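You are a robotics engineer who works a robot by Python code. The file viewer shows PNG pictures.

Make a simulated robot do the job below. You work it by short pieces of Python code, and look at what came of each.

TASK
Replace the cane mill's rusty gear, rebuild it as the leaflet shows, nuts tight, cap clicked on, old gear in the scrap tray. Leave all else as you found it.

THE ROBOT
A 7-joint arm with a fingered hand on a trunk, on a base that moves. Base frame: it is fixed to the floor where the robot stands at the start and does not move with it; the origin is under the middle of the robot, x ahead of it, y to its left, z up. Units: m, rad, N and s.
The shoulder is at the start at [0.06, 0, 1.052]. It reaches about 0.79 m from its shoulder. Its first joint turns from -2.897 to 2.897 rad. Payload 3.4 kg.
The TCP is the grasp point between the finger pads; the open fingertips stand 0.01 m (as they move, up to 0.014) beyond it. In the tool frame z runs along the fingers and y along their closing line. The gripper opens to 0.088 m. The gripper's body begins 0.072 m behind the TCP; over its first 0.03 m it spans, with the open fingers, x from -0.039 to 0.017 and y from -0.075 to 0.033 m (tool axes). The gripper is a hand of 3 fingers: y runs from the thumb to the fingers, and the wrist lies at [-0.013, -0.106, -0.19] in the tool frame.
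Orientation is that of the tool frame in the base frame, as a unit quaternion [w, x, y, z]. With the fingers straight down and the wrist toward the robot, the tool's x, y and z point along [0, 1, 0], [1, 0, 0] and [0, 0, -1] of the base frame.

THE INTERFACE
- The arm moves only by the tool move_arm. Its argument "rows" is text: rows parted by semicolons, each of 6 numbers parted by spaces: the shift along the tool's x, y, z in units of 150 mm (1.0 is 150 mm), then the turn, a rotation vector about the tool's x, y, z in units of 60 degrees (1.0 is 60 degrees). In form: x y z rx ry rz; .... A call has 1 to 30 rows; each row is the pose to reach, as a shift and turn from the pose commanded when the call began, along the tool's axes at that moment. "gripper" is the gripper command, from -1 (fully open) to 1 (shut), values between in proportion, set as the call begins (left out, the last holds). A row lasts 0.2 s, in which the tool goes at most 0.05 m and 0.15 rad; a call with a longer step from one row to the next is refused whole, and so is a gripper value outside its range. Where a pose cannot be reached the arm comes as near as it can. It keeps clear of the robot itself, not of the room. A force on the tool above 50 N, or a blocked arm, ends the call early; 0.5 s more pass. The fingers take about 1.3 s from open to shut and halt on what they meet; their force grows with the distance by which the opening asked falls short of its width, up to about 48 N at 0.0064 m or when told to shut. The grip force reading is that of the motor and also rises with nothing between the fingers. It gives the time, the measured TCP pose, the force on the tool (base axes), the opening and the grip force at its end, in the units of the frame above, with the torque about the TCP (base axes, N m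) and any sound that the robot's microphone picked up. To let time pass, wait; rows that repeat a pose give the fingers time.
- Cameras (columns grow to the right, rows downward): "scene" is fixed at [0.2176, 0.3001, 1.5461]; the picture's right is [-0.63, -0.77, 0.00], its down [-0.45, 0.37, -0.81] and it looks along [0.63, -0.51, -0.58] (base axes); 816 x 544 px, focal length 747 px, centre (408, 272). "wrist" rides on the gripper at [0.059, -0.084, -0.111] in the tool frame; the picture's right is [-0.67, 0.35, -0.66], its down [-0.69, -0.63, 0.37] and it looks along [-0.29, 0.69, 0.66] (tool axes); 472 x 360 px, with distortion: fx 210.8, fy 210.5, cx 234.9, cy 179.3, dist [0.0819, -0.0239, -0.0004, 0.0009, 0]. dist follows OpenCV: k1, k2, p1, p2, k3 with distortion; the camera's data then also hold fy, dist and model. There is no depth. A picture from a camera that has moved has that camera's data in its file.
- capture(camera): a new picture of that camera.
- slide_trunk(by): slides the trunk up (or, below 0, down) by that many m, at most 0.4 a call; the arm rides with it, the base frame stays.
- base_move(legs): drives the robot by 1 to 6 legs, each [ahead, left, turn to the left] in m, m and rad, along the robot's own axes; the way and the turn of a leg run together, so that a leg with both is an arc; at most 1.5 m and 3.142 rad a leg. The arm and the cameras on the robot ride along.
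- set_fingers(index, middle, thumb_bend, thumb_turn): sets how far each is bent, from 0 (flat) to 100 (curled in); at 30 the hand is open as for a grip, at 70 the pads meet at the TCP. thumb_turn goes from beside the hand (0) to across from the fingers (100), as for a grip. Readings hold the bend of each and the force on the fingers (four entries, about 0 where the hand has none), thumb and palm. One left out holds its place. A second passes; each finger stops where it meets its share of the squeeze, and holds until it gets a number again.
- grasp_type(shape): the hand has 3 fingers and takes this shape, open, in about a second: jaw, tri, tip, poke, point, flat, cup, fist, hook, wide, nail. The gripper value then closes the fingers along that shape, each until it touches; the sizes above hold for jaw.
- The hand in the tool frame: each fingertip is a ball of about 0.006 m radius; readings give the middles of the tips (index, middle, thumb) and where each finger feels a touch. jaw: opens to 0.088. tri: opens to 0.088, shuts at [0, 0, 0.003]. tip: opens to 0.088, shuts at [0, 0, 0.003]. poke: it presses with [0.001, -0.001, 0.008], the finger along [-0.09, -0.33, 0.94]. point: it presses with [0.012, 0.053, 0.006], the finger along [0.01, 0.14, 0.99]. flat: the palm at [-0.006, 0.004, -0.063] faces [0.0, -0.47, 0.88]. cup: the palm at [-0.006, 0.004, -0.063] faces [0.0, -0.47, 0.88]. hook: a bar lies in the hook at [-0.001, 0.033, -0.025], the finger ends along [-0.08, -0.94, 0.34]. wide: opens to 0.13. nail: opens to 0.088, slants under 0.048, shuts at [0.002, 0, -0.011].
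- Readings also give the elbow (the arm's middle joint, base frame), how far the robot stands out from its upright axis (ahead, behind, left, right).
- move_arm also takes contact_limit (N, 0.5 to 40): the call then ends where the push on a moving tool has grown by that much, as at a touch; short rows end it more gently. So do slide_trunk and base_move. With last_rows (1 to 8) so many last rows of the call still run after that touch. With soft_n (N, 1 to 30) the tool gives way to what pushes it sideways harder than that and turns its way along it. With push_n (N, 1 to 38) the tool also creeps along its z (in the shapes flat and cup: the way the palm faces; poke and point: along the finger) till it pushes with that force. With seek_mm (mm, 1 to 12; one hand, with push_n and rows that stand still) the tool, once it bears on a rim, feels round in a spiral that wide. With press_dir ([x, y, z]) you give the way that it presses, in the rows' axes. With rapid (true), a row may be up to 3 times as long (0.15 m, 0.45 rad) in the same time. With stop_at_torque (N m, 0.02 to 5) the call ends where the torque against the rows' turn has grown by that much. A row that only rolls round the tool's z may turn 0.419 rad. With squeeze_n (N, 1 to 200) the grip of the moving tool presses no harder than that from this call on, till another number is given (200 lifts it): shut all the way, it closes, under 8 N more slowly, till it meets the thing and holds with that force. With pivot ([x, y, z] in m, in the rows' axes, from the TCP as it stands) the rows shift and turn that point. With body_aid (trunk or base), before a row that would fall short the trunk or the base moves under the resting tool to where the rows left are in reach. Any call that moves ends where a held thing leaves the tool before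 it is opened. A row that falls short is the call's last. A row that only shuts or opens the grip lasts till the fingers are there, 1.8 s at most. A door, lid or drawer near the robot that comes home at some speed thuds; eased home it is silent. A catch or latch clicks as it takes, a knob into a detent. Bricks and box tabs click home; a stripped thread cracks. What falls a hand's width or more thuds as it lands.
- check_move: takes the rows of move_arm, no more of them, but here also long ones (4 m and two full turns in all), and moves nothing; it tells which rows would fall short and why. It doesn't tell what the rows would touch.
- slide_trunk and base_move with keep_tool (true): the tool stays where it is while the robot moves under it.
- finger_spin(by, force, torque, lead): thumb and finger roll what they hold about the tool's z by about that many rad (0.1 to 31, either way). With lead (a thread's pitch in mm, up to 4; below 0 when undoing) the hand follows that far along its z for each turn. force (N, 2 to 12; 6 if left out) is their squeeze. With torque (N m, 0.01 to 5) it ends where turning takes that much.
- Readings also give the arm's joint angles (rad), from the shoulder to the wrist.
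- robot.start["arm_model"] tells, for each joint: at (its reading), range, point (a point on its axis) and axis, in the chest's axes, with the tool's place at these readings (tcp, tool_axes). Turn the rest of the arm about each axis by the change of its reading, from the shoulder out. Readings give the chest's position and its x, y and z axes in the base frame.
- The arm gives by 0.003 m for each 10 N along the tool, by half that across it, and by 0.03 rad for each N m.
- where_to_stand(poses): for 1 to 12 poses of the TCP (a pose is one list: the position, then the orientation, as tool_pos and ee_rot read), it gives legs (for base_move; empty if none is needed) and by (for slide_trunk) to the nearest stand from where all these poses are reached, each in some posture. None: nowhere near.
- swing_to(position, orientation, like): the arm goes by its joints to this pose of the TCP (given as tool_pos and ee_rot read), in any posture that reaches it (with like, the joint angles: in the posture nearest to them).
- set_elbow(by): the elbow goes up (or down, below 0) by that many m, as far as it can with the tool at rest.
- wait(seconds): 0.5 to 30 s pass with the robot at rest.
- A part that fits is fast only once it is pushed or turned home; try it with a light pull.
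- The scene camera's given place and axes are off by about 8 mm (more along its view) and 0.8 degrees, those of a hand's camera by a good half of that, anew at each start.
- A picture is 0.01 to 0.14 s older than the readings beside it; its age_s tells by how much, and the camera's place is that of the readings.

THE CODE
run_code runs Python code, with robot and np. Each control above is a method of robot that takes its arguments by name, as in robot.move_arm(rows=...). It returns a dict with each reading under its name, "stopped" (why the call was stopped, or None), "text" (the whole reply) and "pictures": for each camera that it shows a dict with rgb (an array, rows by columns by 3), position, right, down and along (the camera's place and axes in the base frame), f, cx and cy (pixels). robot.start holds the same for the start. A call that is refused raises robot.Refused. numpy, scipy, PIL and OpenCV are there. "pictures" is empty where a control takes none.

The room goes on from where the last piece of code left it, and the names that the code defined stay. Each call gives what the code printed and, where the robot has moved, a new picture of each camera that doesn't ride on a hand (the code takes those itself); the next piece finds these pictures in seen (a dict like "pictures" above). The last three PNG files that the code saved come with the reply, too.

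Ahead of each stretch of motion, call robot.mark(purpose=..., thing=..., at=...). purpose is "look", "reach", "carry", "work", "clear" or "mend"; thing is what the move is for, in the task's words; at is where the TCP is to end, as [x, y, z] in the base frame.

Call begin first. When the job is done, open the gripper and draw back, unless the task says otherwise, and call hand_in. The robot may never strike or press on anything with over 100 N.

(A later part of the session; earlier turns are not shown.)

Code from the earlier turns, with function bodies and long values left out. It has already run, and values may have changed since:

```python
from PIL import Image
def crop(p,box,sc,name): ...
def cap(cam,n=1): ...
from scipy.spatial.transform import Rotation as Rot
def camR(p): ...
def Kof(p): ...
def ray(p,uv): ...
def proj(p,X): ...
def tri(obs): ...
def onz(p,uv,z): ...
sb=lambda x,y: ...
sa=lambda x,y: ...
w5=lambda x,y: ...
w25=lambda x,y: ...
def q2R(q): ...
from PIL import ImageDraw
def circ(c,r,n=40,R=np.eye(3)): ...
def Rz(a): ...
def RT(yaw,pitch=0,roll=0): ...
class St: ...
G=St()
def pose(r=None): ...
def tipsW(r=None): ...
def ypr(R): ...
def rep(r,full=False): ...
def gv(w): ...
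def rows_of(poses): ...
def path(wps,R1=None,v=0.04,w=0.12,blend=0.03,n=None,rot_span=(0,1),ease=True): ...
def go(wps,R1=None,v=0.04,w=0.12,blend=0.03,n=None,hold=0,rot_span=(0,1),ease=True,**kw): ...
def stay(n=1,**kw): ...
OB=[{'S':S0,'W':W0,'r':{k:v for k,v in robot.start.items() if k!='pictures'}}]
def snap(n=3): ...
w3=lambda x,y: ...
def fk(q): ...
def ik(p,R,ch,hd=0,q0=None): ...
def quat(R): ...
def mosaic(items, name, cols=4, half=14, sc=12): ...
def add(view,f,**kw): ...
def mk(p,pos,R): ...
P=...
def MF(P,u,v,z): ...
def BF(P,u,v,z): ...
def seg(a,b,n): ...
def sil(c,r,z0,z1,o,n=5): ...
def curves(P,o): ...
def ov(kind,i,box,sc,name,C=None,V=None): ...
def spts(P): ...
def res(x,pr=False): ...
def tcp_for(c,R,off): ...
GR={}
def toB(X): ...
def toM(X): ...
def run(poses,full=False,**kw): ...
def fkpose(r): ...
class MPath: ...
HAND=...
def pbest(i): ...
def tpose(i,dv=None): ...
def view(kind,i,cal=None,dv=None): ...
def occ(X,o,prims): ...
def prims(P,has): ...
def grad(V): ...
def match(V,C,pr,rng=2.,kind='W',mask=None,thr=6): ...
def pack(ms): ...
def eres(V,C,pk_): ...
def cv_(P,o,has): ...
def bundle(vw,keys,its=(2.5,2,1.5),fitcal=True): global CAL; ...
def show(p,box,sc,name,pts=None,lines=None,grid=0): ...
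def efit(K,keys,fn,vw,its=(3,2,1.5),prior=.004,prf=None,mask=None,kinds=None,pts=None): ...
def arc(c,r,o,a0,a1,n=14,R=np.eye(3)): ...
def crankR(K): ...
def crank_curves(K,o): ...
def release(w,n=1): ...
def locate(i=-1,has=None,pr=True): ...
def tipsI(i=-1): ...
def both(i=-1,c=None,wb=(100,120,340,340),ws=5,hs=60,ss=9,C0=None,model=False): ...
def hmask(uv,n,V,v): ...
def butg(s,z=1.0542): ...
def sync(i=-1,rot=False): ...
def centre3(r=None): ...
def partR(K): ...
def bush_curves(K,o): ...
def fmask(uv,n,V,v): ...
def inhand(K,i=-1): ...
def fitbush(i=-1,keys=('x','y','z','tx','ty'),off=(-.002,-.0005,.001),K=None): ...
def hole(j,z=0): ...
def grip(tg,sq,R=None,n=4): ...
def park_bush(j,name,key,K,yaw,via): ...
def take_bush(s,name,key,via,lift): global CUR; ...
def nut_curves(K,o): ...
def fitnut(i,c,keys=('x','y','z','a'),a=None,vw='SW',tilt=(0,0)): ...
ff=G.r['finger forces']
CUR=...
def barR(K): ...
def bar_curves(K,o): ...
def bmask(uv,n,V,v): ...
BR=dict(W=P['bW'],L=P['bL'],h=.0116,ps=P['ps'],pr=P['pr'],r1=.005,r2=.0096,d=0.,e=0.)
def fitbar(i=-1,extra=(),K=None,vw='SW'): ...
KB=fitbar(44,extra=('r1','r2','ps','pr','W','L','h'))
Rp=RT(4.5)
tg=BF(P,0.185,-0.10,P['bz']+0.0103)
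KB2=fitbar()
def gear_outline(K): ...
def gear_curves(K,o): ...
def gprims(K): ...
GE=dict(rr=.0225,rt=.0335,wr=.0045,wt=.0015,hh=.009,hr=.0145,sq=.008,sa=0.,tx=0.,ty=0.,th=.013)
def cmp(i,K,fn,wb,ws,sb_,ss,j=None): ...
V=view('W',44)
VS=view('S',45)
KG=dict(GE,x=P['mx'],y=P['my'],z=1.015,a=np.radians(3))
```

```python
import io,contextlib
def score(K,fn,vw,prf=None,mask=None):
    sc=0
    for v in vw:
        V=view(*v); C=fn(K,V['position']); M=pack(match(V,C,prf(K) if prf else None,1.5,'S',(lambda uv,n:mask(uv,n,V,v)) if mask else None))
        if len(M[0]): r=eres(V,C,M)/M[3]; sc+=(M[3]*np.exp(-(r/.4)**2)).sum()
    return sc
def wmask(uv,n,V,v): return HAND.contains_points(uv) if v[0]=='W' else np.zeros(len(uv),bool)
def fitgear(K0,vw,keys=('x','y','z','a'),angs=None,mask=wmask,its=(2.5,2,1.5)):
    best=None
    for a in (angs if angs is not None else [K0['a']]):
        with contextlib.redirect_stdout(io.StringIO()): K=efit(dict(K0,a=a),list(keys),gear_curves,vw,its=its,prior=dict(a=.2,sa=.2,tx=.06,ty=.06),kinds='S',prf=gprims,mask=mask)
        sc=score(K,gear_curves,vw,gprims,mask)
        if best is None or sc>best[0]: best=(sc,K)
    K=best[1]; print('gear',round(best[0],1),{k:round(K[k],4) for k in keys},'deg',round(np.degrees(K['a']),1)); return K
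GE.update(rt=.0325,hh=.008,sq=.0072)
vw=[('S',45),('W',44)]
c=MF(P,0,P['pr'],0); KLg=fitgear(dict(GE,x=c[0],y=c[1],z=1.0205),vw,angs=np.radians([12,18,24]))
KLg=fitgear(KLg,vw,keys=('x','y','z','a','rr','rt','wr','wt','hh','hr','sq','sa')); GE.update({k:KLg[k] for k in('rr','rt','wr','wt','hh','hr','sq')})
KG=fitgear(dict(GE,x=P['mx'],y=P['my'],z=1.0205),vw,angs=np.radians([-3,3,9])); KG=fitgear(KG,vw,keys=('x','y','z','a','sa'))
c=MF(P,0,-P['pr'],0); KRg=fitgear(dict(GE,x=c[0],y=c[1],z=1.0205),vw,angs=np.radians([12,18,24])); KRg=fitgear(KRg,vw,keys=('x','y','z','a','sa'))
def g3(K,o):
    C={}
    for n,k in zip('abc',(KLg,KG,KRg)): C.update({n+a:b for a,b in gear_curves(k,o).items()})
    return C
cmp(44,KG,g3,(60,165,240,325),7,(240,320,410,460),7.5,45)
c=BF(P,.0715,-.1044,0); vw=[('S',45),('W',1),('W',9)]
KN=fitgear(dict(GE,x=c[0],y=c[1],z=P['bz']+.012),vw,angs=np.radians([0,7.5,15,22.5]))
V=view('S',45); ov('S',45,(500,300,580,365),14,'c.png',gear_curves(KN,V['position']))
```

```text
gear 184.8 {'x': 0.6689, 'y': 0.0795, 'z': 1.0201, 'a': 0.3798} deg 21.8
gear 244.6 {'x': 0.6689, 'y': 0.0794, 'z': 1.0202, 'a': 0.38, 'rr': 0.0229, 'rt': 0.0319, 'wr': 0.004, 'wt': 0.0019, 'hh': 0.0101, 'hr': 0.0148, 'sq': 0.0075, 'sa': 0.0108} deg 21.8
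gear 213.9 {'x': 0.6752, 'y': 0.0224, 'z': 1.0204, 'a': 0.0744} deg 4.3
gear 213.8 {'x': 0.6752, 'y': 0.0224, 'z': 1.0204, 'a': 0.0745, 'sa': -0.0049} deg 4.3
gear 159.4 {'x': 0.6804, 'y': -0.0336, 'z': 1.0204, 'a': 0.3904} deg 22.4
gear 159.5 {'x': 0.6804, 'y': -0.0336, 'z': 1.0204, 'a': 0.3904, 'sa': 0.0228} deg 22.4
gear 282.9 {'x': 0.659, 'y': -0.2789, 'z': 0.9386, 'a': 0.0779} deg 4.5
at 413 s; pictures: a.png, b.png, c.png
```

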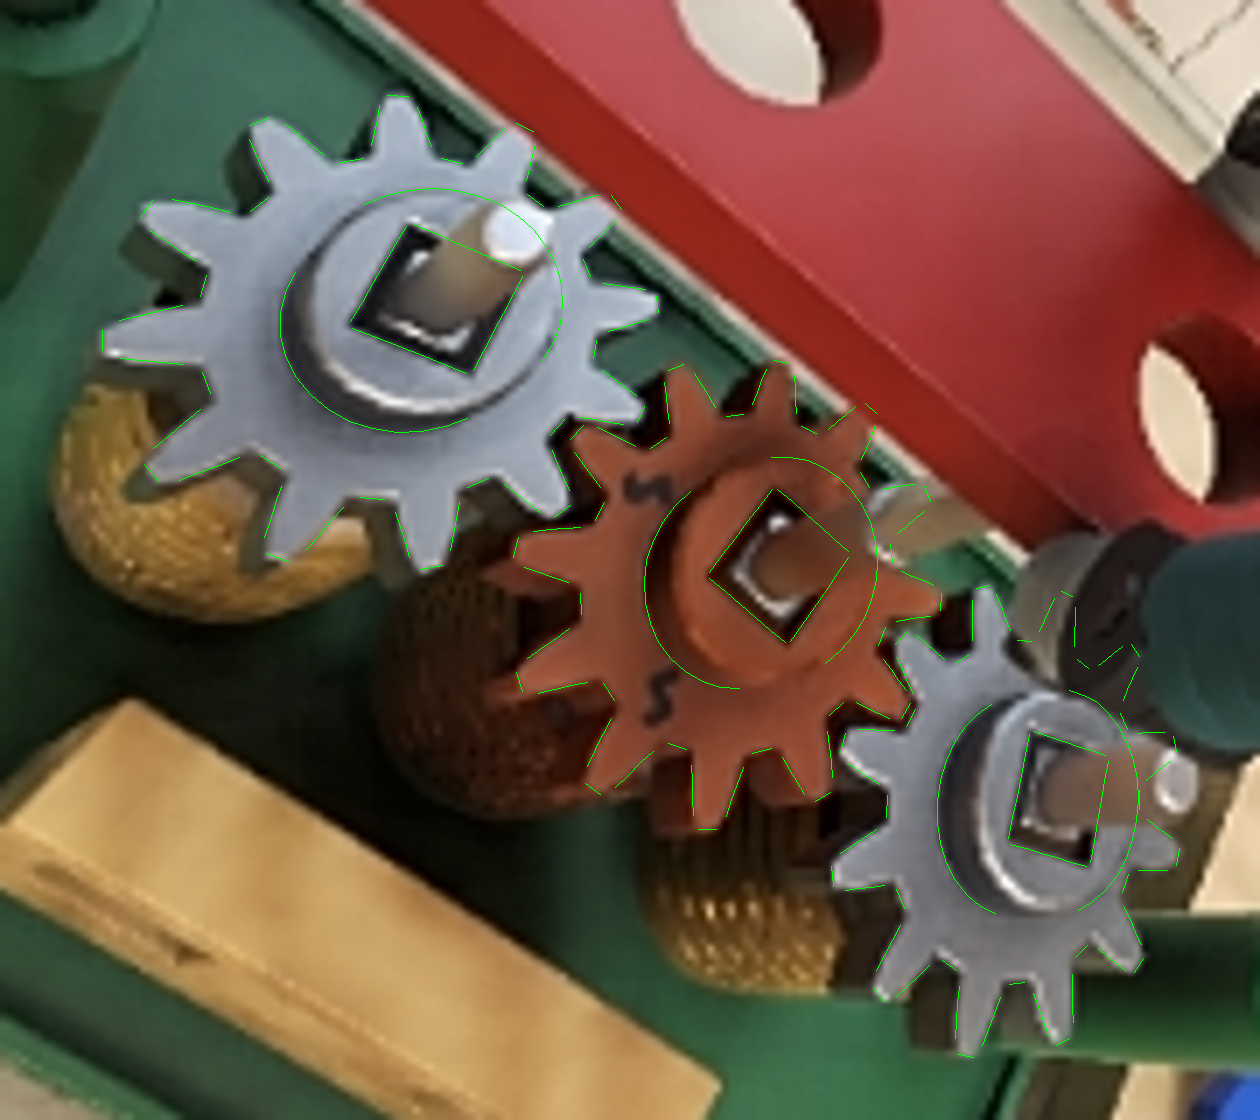

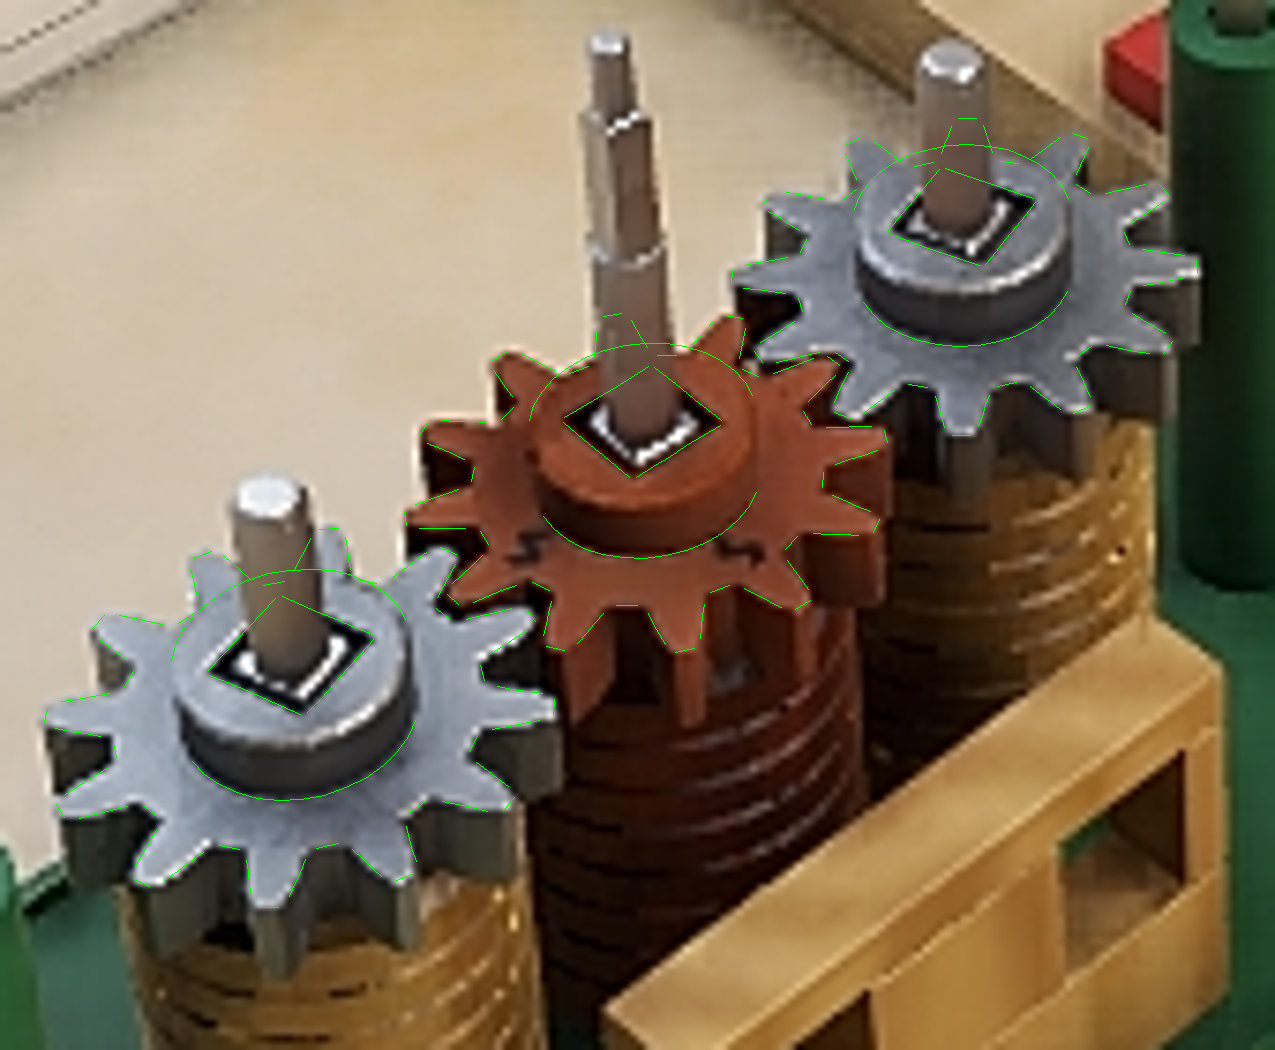

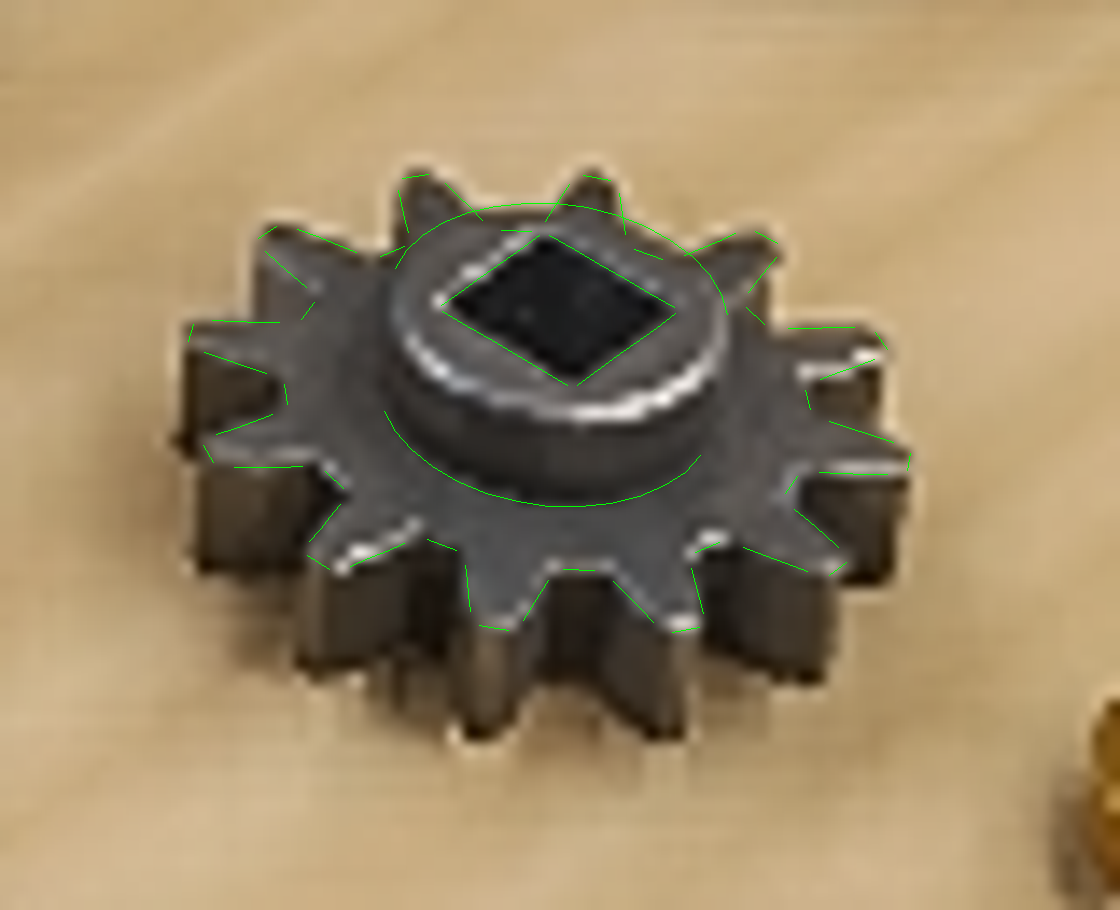

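```python
V=view('W',38)
print(tri([(V,w3(597,573)),(view('W',0),w5(163,330))]))
TC=np.array([onz(V,w3(*uv),0.923) for uv in[(490,352),(642,335),(737,507),(597,575)]]); print(TC,TC.mean(0),[np.linalg.norm(TC[j]-TC[j-1]) for j in range(4)],np.degrees(np.arctan2(*(TC[3]-TC[0])[1::-1])))
PH=22
def gear_tcp(K,yaw,zb):
    R=RT(yaw,0,PH); ly=Rz(yaw)@[0,1,0]; lx=Rz(yaw)@[1,0,0]
    # gear centre relative to the TCP: sideways, along the closing line; TCP is 13 mm over the gear's underside
    return np.array([K['x'],K['y'],zb+0.0132])-ly*(-0.0002)-lx*(-0.003),R
YG=np.degrees(KG['a'])-15
tgG,RG=gear_tcp(KG,YG,KG['z']-.014); print(tgG)
ch=np.array(G.r['chest position'])
for p,R in[(tgG,RG),(tgG+[0,0,.1],RG),gear_tcp(KN,-10.5,P['bz']),(np.r_[TC.mean(0)[:2],.92],RT(8,0,PH)),(np.r_[TC.mean(0)[:2],.92],RT(20,0,PH))]: print(ik(p,R,ch))
# hand outline check in the pictures
ov('W',38,(130,90,280,220),8,'a.png',{'t':np.r_[TC,TC[:1]],'c':circ(np.r_[TC.mean(0)[:2],.905],.032)})
```

```text
(array([0.6335, 0.2416, 0.923 ]), [np.float64(3.8), np.float64(3.8)])
[[0.5097 0.251  0.923 ]
 [0.5145 0.3695 0.923 ]
 [0.6415 0.3652 0.923 ]
 [0.6335 0.2361 0.923 ]] [0.5748 0.3055 0.923 ] [np.float64(0.124661451598677), np.float64(0.11853993776686093), np.float64(0.12706546756170176), np.float64(0.12929521944168715)] -6.864417802094131
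[0.6781 0.022  1.0196]
(array([-0.0866,  0.0603,  0.    ,  2.0156,  0.3636,  0.3585,  0.1091]), np.float64(3.1698992542826277e-10))
(array([-0.0868, -0.0292,  0.    ,  1.786 ,  0.2032,  0.6661,  0.2909]), np.float64(9.231378424496597e-14))
(array([ 0.7035,  0.4853, -0.    ,  1.7269,  0.9869,  0.7337, -1.0889]), np.float64(1.5796528675155942e-12))
(array([-0.8183,  0.3947,  0.    ,  1.9369, -1.049 ,  0.1686,  1.7957]), np.float64(2.4050823335469043e-13))
(array([-0.7453,  0.4055,  0.    ,  1.9207,  0.4997,  0.0902,  0.0446]), np.float64(3.3273966611936245e-10))
at 413 s; pictures: a.png
```

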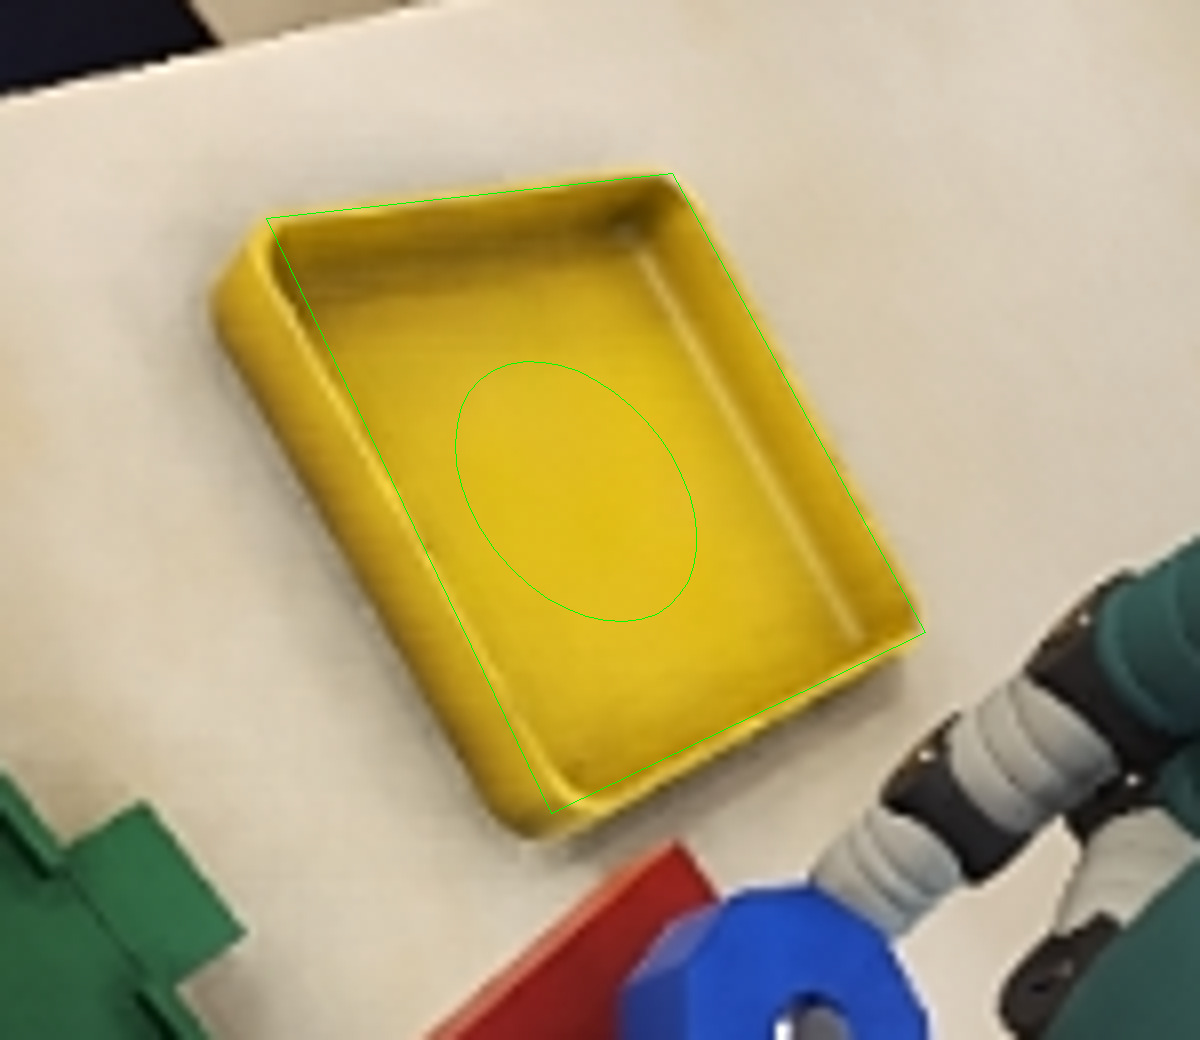

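```python
GR['bar_park']=dict(cp=tpose(45)[0].copy(),cR=G.cR.copy(),K=KB2)
G.cp=(G.cp+tpose(45)[0])/2
robot.mark(purpose='clear',thing='top bar',at=list(G.cp+[0,0,.05])); release(0.056)
robot.mark(purpose='reach',thing='rusty gear',at=list(tgG))
go([G.cp+[0,0,.19],tgG+[0,0,.115],tgG+[0,0,.03]],RG,blend=[0.08,0.03],v=0.04,rot_span=(.15,.8),gripper=gv(0.084)); snap(); p,R=sync()
KG1=fitgear(KG,[('W',-1)],keys=('x','y','a'))
both(hs=80,ss=7,C0=lambda o:gear_curves(KG,o))
```

```text
t 414.2 p [ 0.7752 -0.269   0.9357] rpy [ 0.07 -0.25  4.62] cmd-p(mm) [-0.9  1.5  0.1] F [-0.6, 0.0, 0.7] T [0.0, -0.01, 0.0] gap 0.0571 gf 0.0 ff [0.0, 0.7, 0.1, 0.1, 0.0, 0.1]   {'mean force': [-0.09, -0.29, 0.84], 'touch': [None, [-0.0072, 0.0367, 0.0097], None], "joints allow a turn about the tool's z of": [1.745, -0.698]}
t 418.9 p [0.6775 0.0227 1.0499] rpy [ 21.93   0.08 -10.64] cmd-p(mm) [ 0.6 -0.7 -0.3] F [0.1, 0.8, 0.1] T [-0.02, 0.03, 0.02] gap 0.0795 gf 0.0 ff [0.1, 0.1, 0.0, 0.0, 0.1, 0.1]   {"joints allow a turn about the tool's z of": [0.0, 0.0]}
snap 46
view 46 n 86 tool [0.6777 0.0224 1.0505] [ 21.9    0.09 -10.56] dv [0.  0.2 0.1 0.2 0.1 0.4] cmd-tool [ 0.5 -0.4 -0.9]
gear 27.3 {'x': 0.6753, 'y': 0.0225, 'a': 0.0722} deg 4.1
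at 419 s; pictures: scene, a.png, b.png
```

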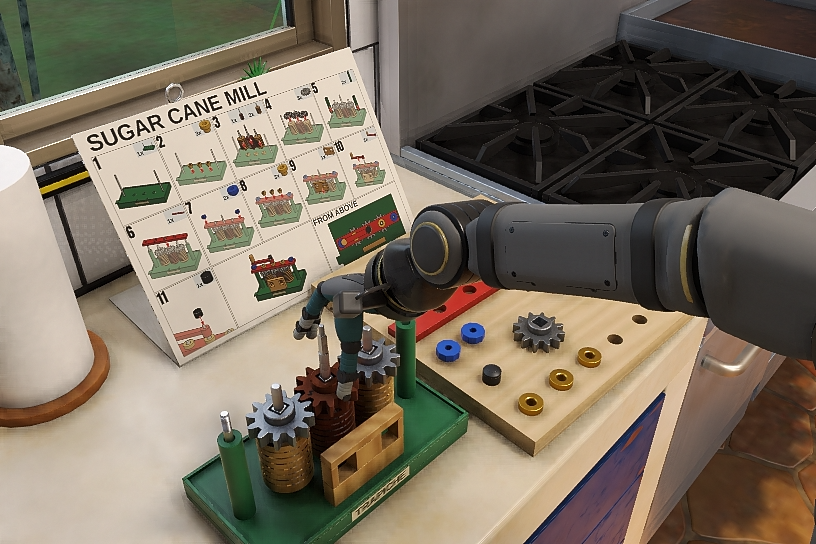

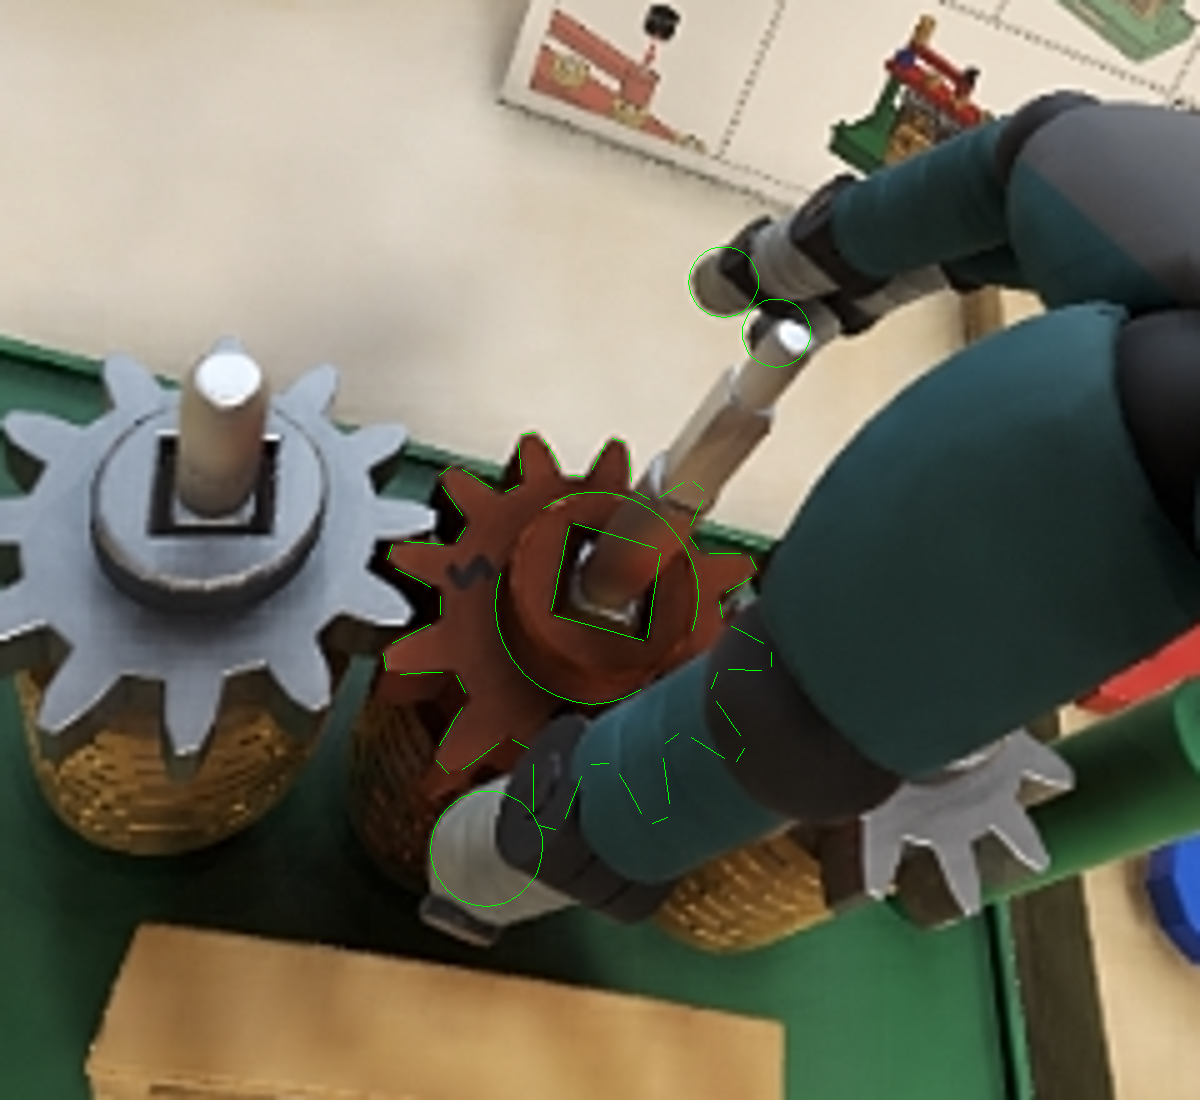

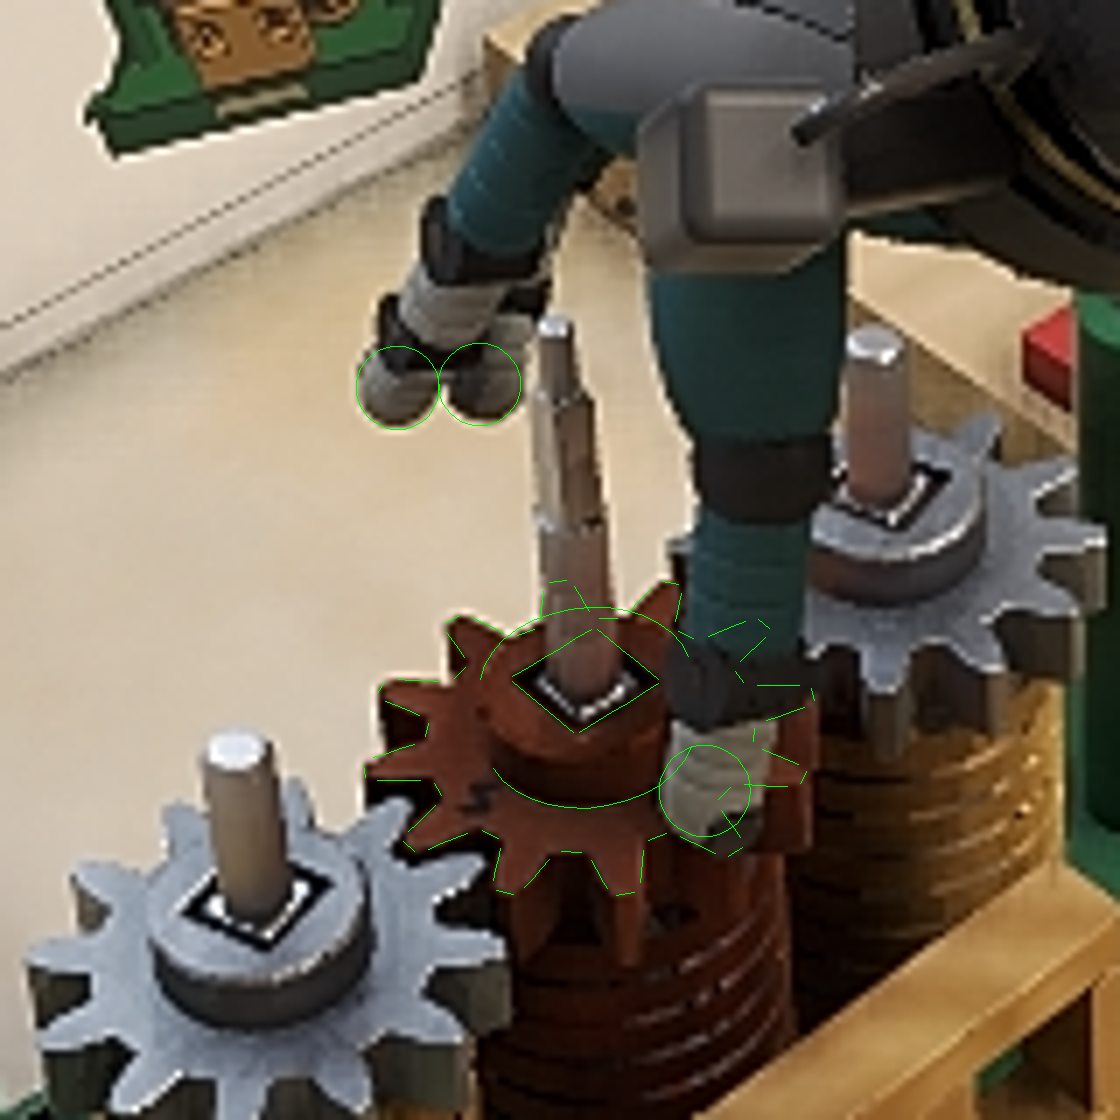

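```python
def plan(K,i=-1,name='c.png'):
    im=Image.new('RGB',(700,700),'white'); d=ImageDraw.Draw(im); c=np.array([K['x'],K['y']]); f=lambda X:(350-(X[1]-c[1])*6000,350-(X[0]-c[0])*6000)
    O=gear_outline(K)[:,:2]+c; d.polygon([f(x) for x in O],outline='black')
    for t in tipsI(i):
        x,y=f(t); d.ellipse([x-36,y-36,x+36,y+36],outline='red'); d.text((x-10,y),'%.1f'%((t[2]-K['z'])*1000),fill='blue')
    im.save(name)
tg=tgG-[0,0,.0015]
go(tg,RG,v=0.006,contact_limit=2.5)
if not G.r['stopped']:
    snap(); locate(); print((tipsI()-[KG['x'],KG['y'],KG['z']])@Rz(YG))
    stay(1,gripper=1,squeeze_n=18)
snap(); locate(); plan(KG); print((tipsI()-[KG['x'],KG['y'],KG['z']])@Rz(YG))
both(hs=80,ss=7,C0=lambda o:gear_curves(KG,o))
```

```text
t 421.0 p [0.6788 0.0213 1.0177] rpy [ 21.93   0.08 -10.64] cmd-p(mm) [-0.7  0.7  0.4] F [0.8, -0.5, 0.1] T [0.0, 0.0, -0.03] gap 0.0795 gf 0.2 ff [0.1, 0.0, 0.0, 0.1, 0.0, 0.0]   {"joints allow a turn about the tool's z of": [0.0, 0.0]}
snap 47
view 47 n 78 tool [0.6785 0.0214 1.0179] [ 21.9    0.08 -10.61] dv [-0.5  0.5  0.1  0.2  0.   1.3] cmd-tool [-0.3  0.6  0.2]
[[ 0.0502  0.0056 -0.0032]
 [ 0.0519 -0.0072 -0.0092]
 [-0.044   0.0003 -0.0038]]
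t 422.8 p [0.6773 0.021  1.0179] rpy [ 21.84   0.15 -10.63] cmd-p(mm) [0.8 1.  0.2] F [-1.3, 0.0, 0.9] T [-0.04, 0.07, 0.02] gap 0.0527 gf 18.2 ff [5.9, 8.0, 0.0, 0.0, 19.9, 0.0]   {'mean force': [-0.86, -0.14, 0.35], 'touch': [[0.0066, 0.0311, 0.0041], [-0.0091, 0.0316, 0.0034], [0.0012, -0.0276, 0.0022]], "joints allow a turn about the tool's z of": [0.0, 0.0]}
snap 48
view 48 n 78 tool [0.6778 0.0213 1.018 ] [ 21.83   0.14 -10.6 ] dv [ 0.6 -0.3  0.2 -0.2 -0.4  1.3] cmd-tool [0.3 0.7 0.1]
[[ 0.0371  0.0058 -0.0053]
 [ 0.0365 -0.0084 -0.0095]
 [-0.0235  0.0005 -0.0037]]
at 423 s; pictures: scene, c.png, a.png, b.png
```

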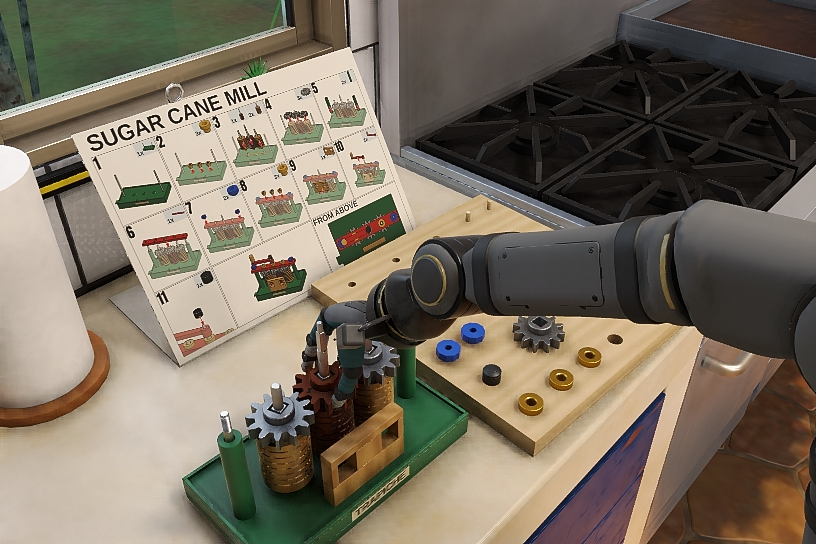

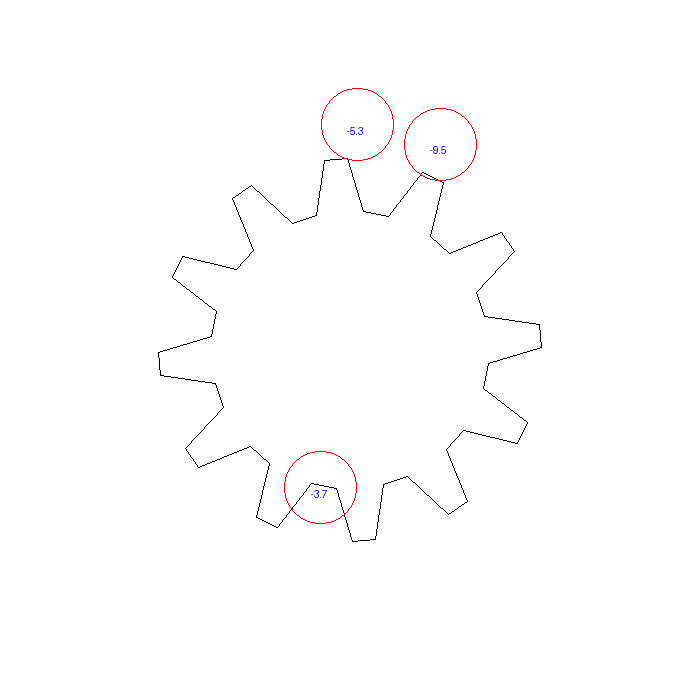

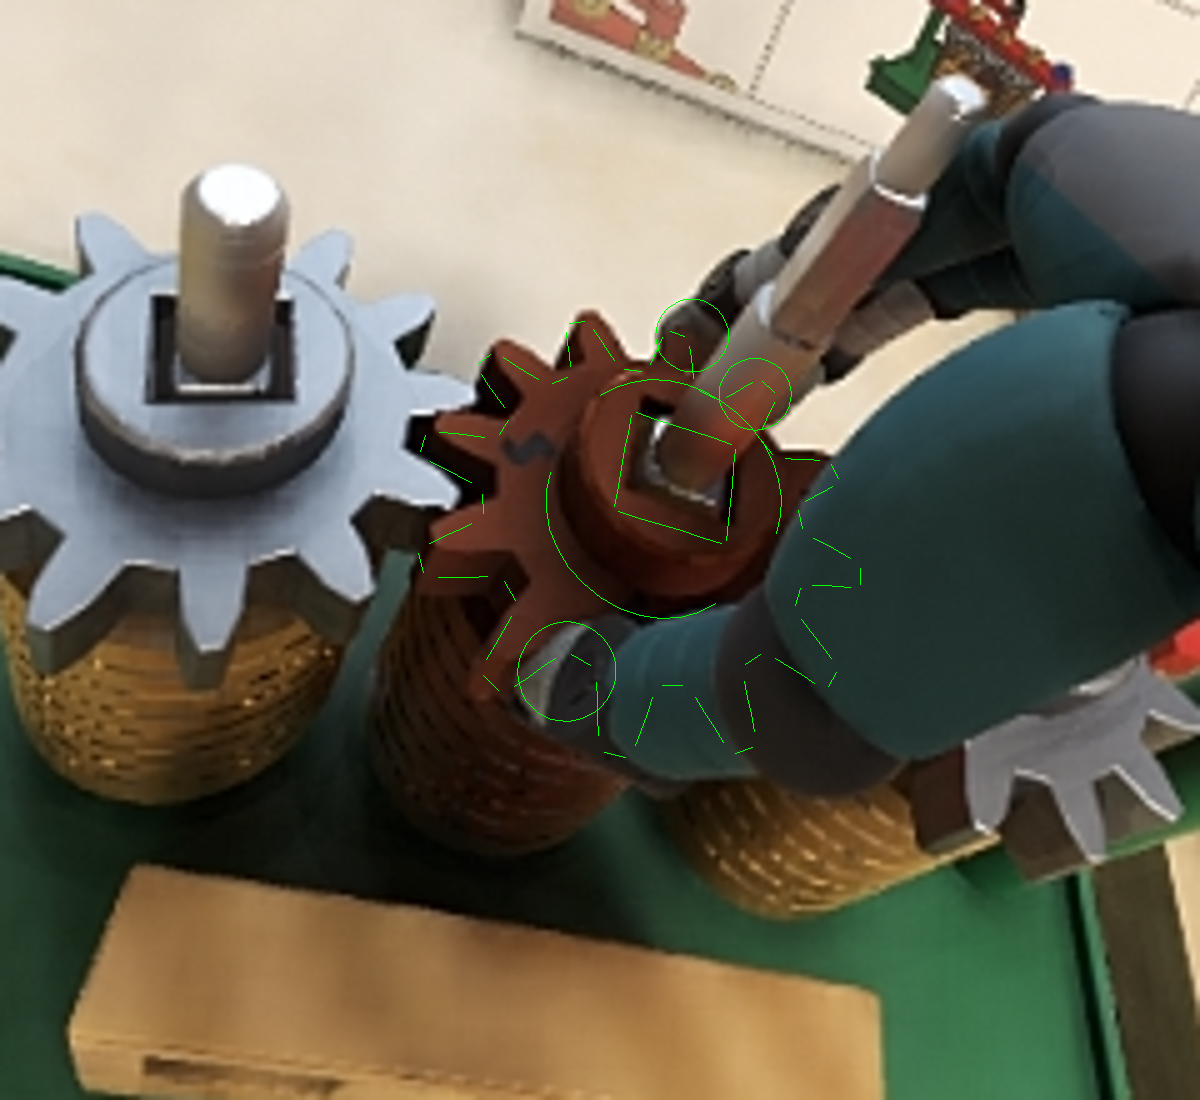

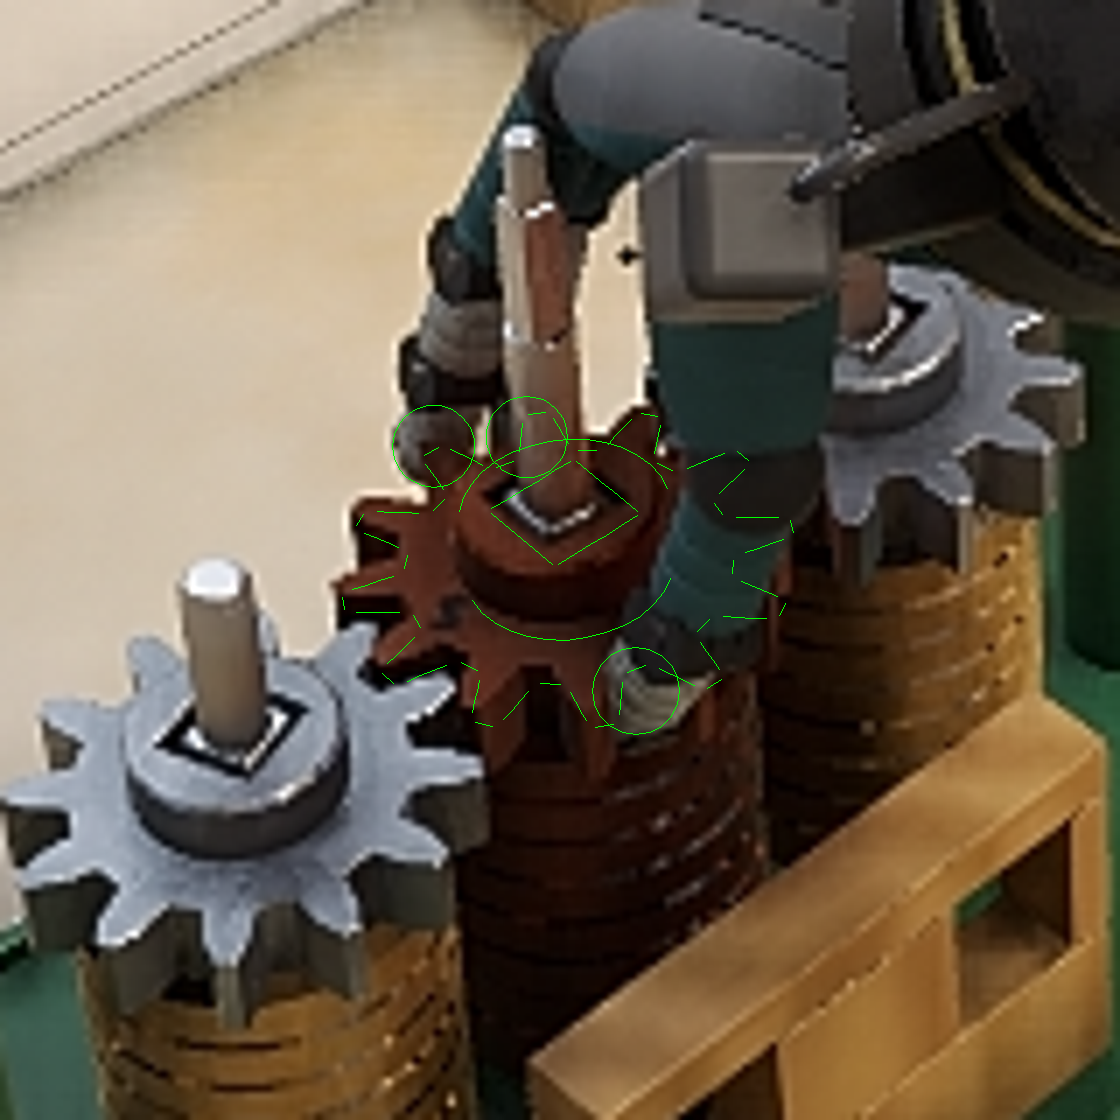

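```python
def gmask(uv,n,V,v):
    m=fmask(uv,n,V,v)
    if v[0]=='W': m|=HAND2.contains_points(uv)
    return m
HAND2=MPath(np.array([(760,700),(850,590),(960,530),(1420,600),(1420,1085),(1245,1085),(1245,1015),(1025,750),(850,845),(780,850),(730,780)])/3.)
K=fitgear(dict(KG,x=KG['x']+.002,z=KG['z']+.001),[('S',48),('W',48)],keys=('x','y','z','a','tx','ty'),mask=gmask,its=(4,3,2,1.5))
print(inhand(K,48),(np.array([K['x']-KG['x'],K['y']-KG['y'],K['z']-KG['z']])*1000))
cmp(48,K,gear_curves,(150,140,300,290),7,(280,310,380,430),9)
```

```text
gear 136.2 {'x': 0.678, 'y': 0.0219, 'z': 1.0205, 'a': 0.0524, 'tx': 0.0142, 'ty': 0.0332} deg 3.0
(array([ 0.0015,  0.0001, -0.0021]), array([ 0.3644,  0.0327, -0.9307])) [ 2.8411 -0.5064  0.1085]
at 423 s; pictures: a.png, b.png
```

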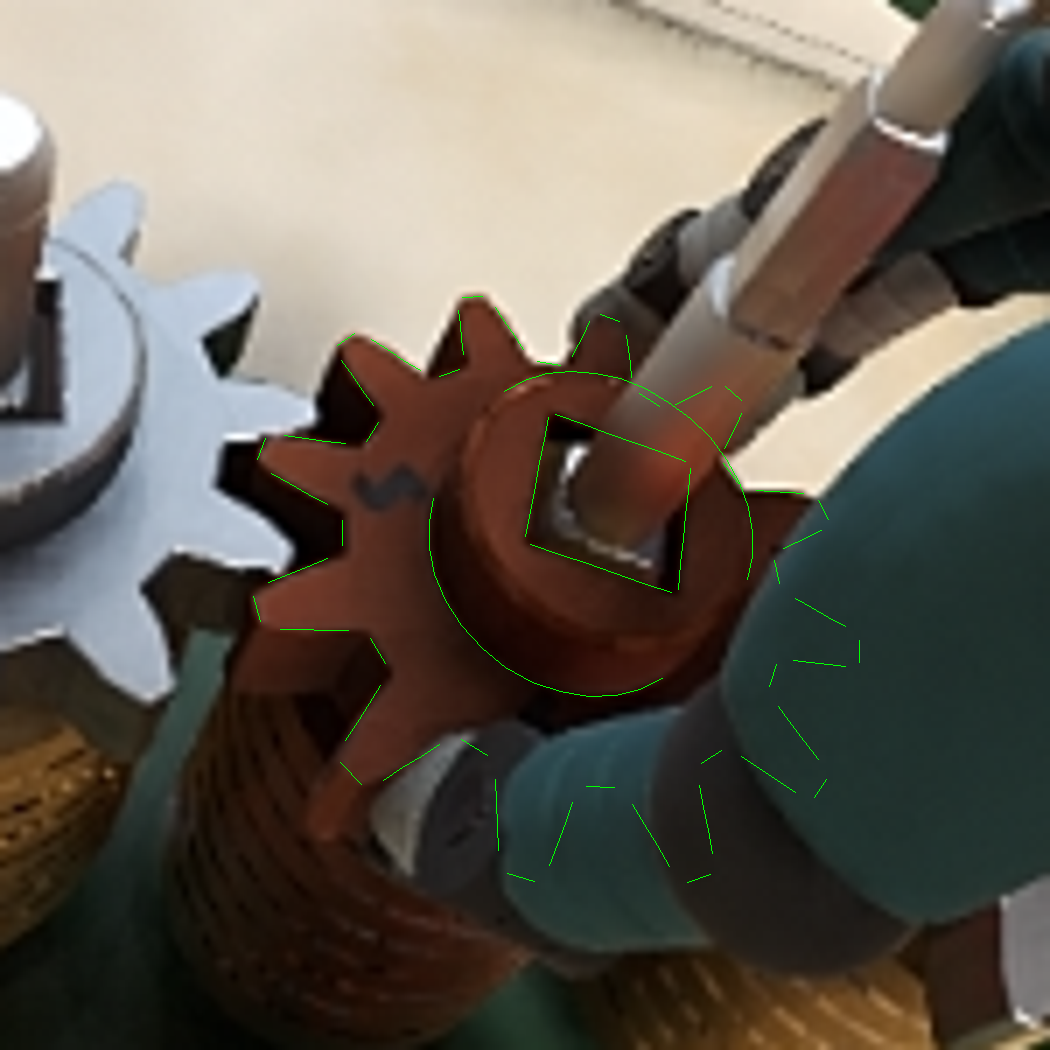

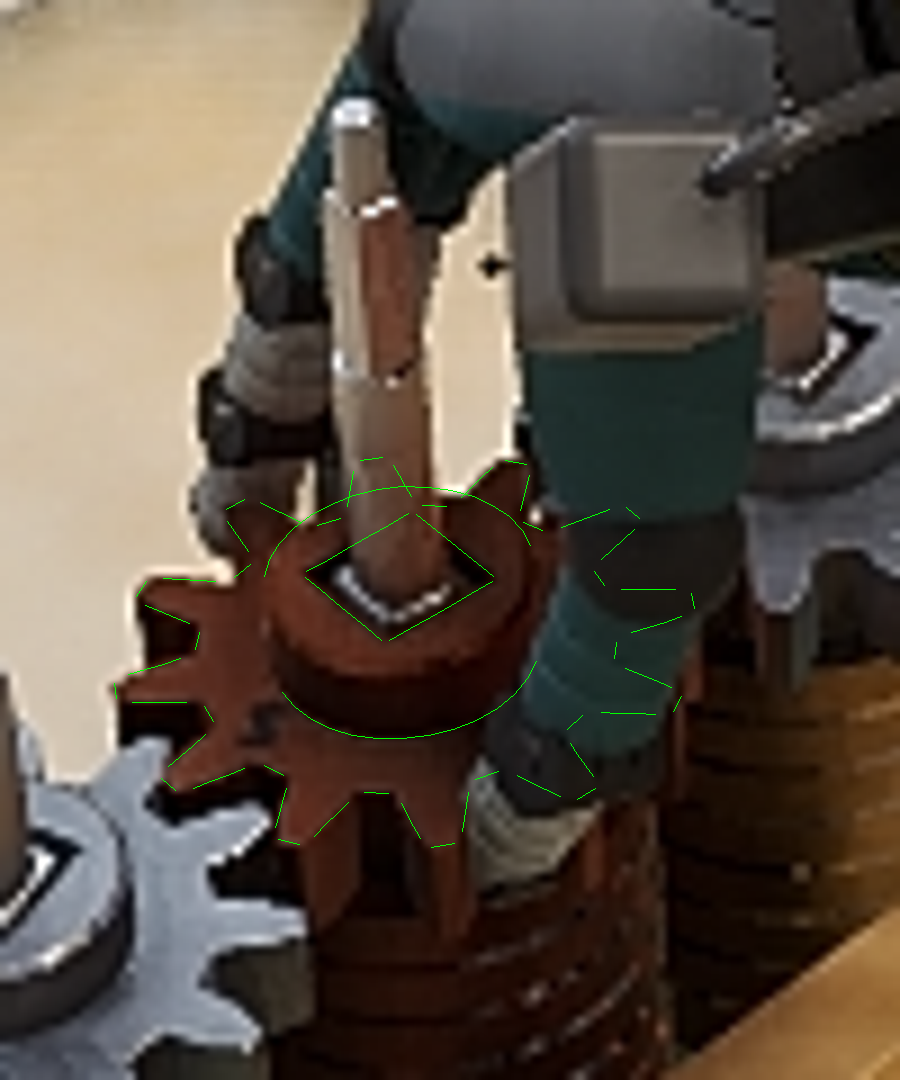

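```python
robot.mark(purpose='work',thing='rusty gear',at=list(G.cp+[-.003,0,.11]))
R1=Rot.from_rotvec([-0.005,-0.025,0.01]).as_matrix()@G.cR; d=np.array([-.0028,.0005,0]); p0=G.cp.copy()
run([(p0+d+[0,0,.0005],R1)]+[(p0+d+[0,0,z],R1) for z in(.003,.007,.012,.018,.024,.03)],contact_limit=8); snap(); locate()
p,R=tpose(-1); K=fitgear(dict(K,x=P['mx'],y=P['my'],z=p[2]+.0025,tx=0,ty=0),[('S',-1),('W',-1)],keys=('x','y','z','a','tx','ty'),mask=gmask,its=(4,3,2,1.5))
cmp(-1,K,gear_curves,(100,120,320,330),5,(250,280,410,470),6)
```

```text
t 425.0 p [0.6752 0.0229 1.047 ] rpy [ 22.05  -1.14 -10.31] cmd-p(mm) [ 0.1 -0.4  1.1] F [-0.1, -0.5, -2.5] T [-0.04, 0.02, 0.0] gap 0.0388 gf 18.3 ff [11.0, 10.9, 0.1, 0.1, 21.7, 0.0]   {'touch': [[0.0055, 0.0292, 0.0028], [-0.0098, 0.026, 0.0031], [-0.0007, -0.0211, 0.0044]], "joints allow a turn about the tool's z of": [0.0, 0.0]}
snap 49
view 49 n 85 tool [0.6751 0.0218 1.0475] [ 22.09  -1.21 -10.15] dv [-0.2 -0.4  0.3 -0.5  0.1  1.2] cmd-tool [0.2 0.7 0.6]
gear 29.0 {'x': 0.671, 'y': 0.0258, 'z': 1.0561, 'a': 0.0905, 'tx': 0.0096, 'ty': 0.066} deg 5.2
at 425 s; pictures: scene, a.png, b.png
```

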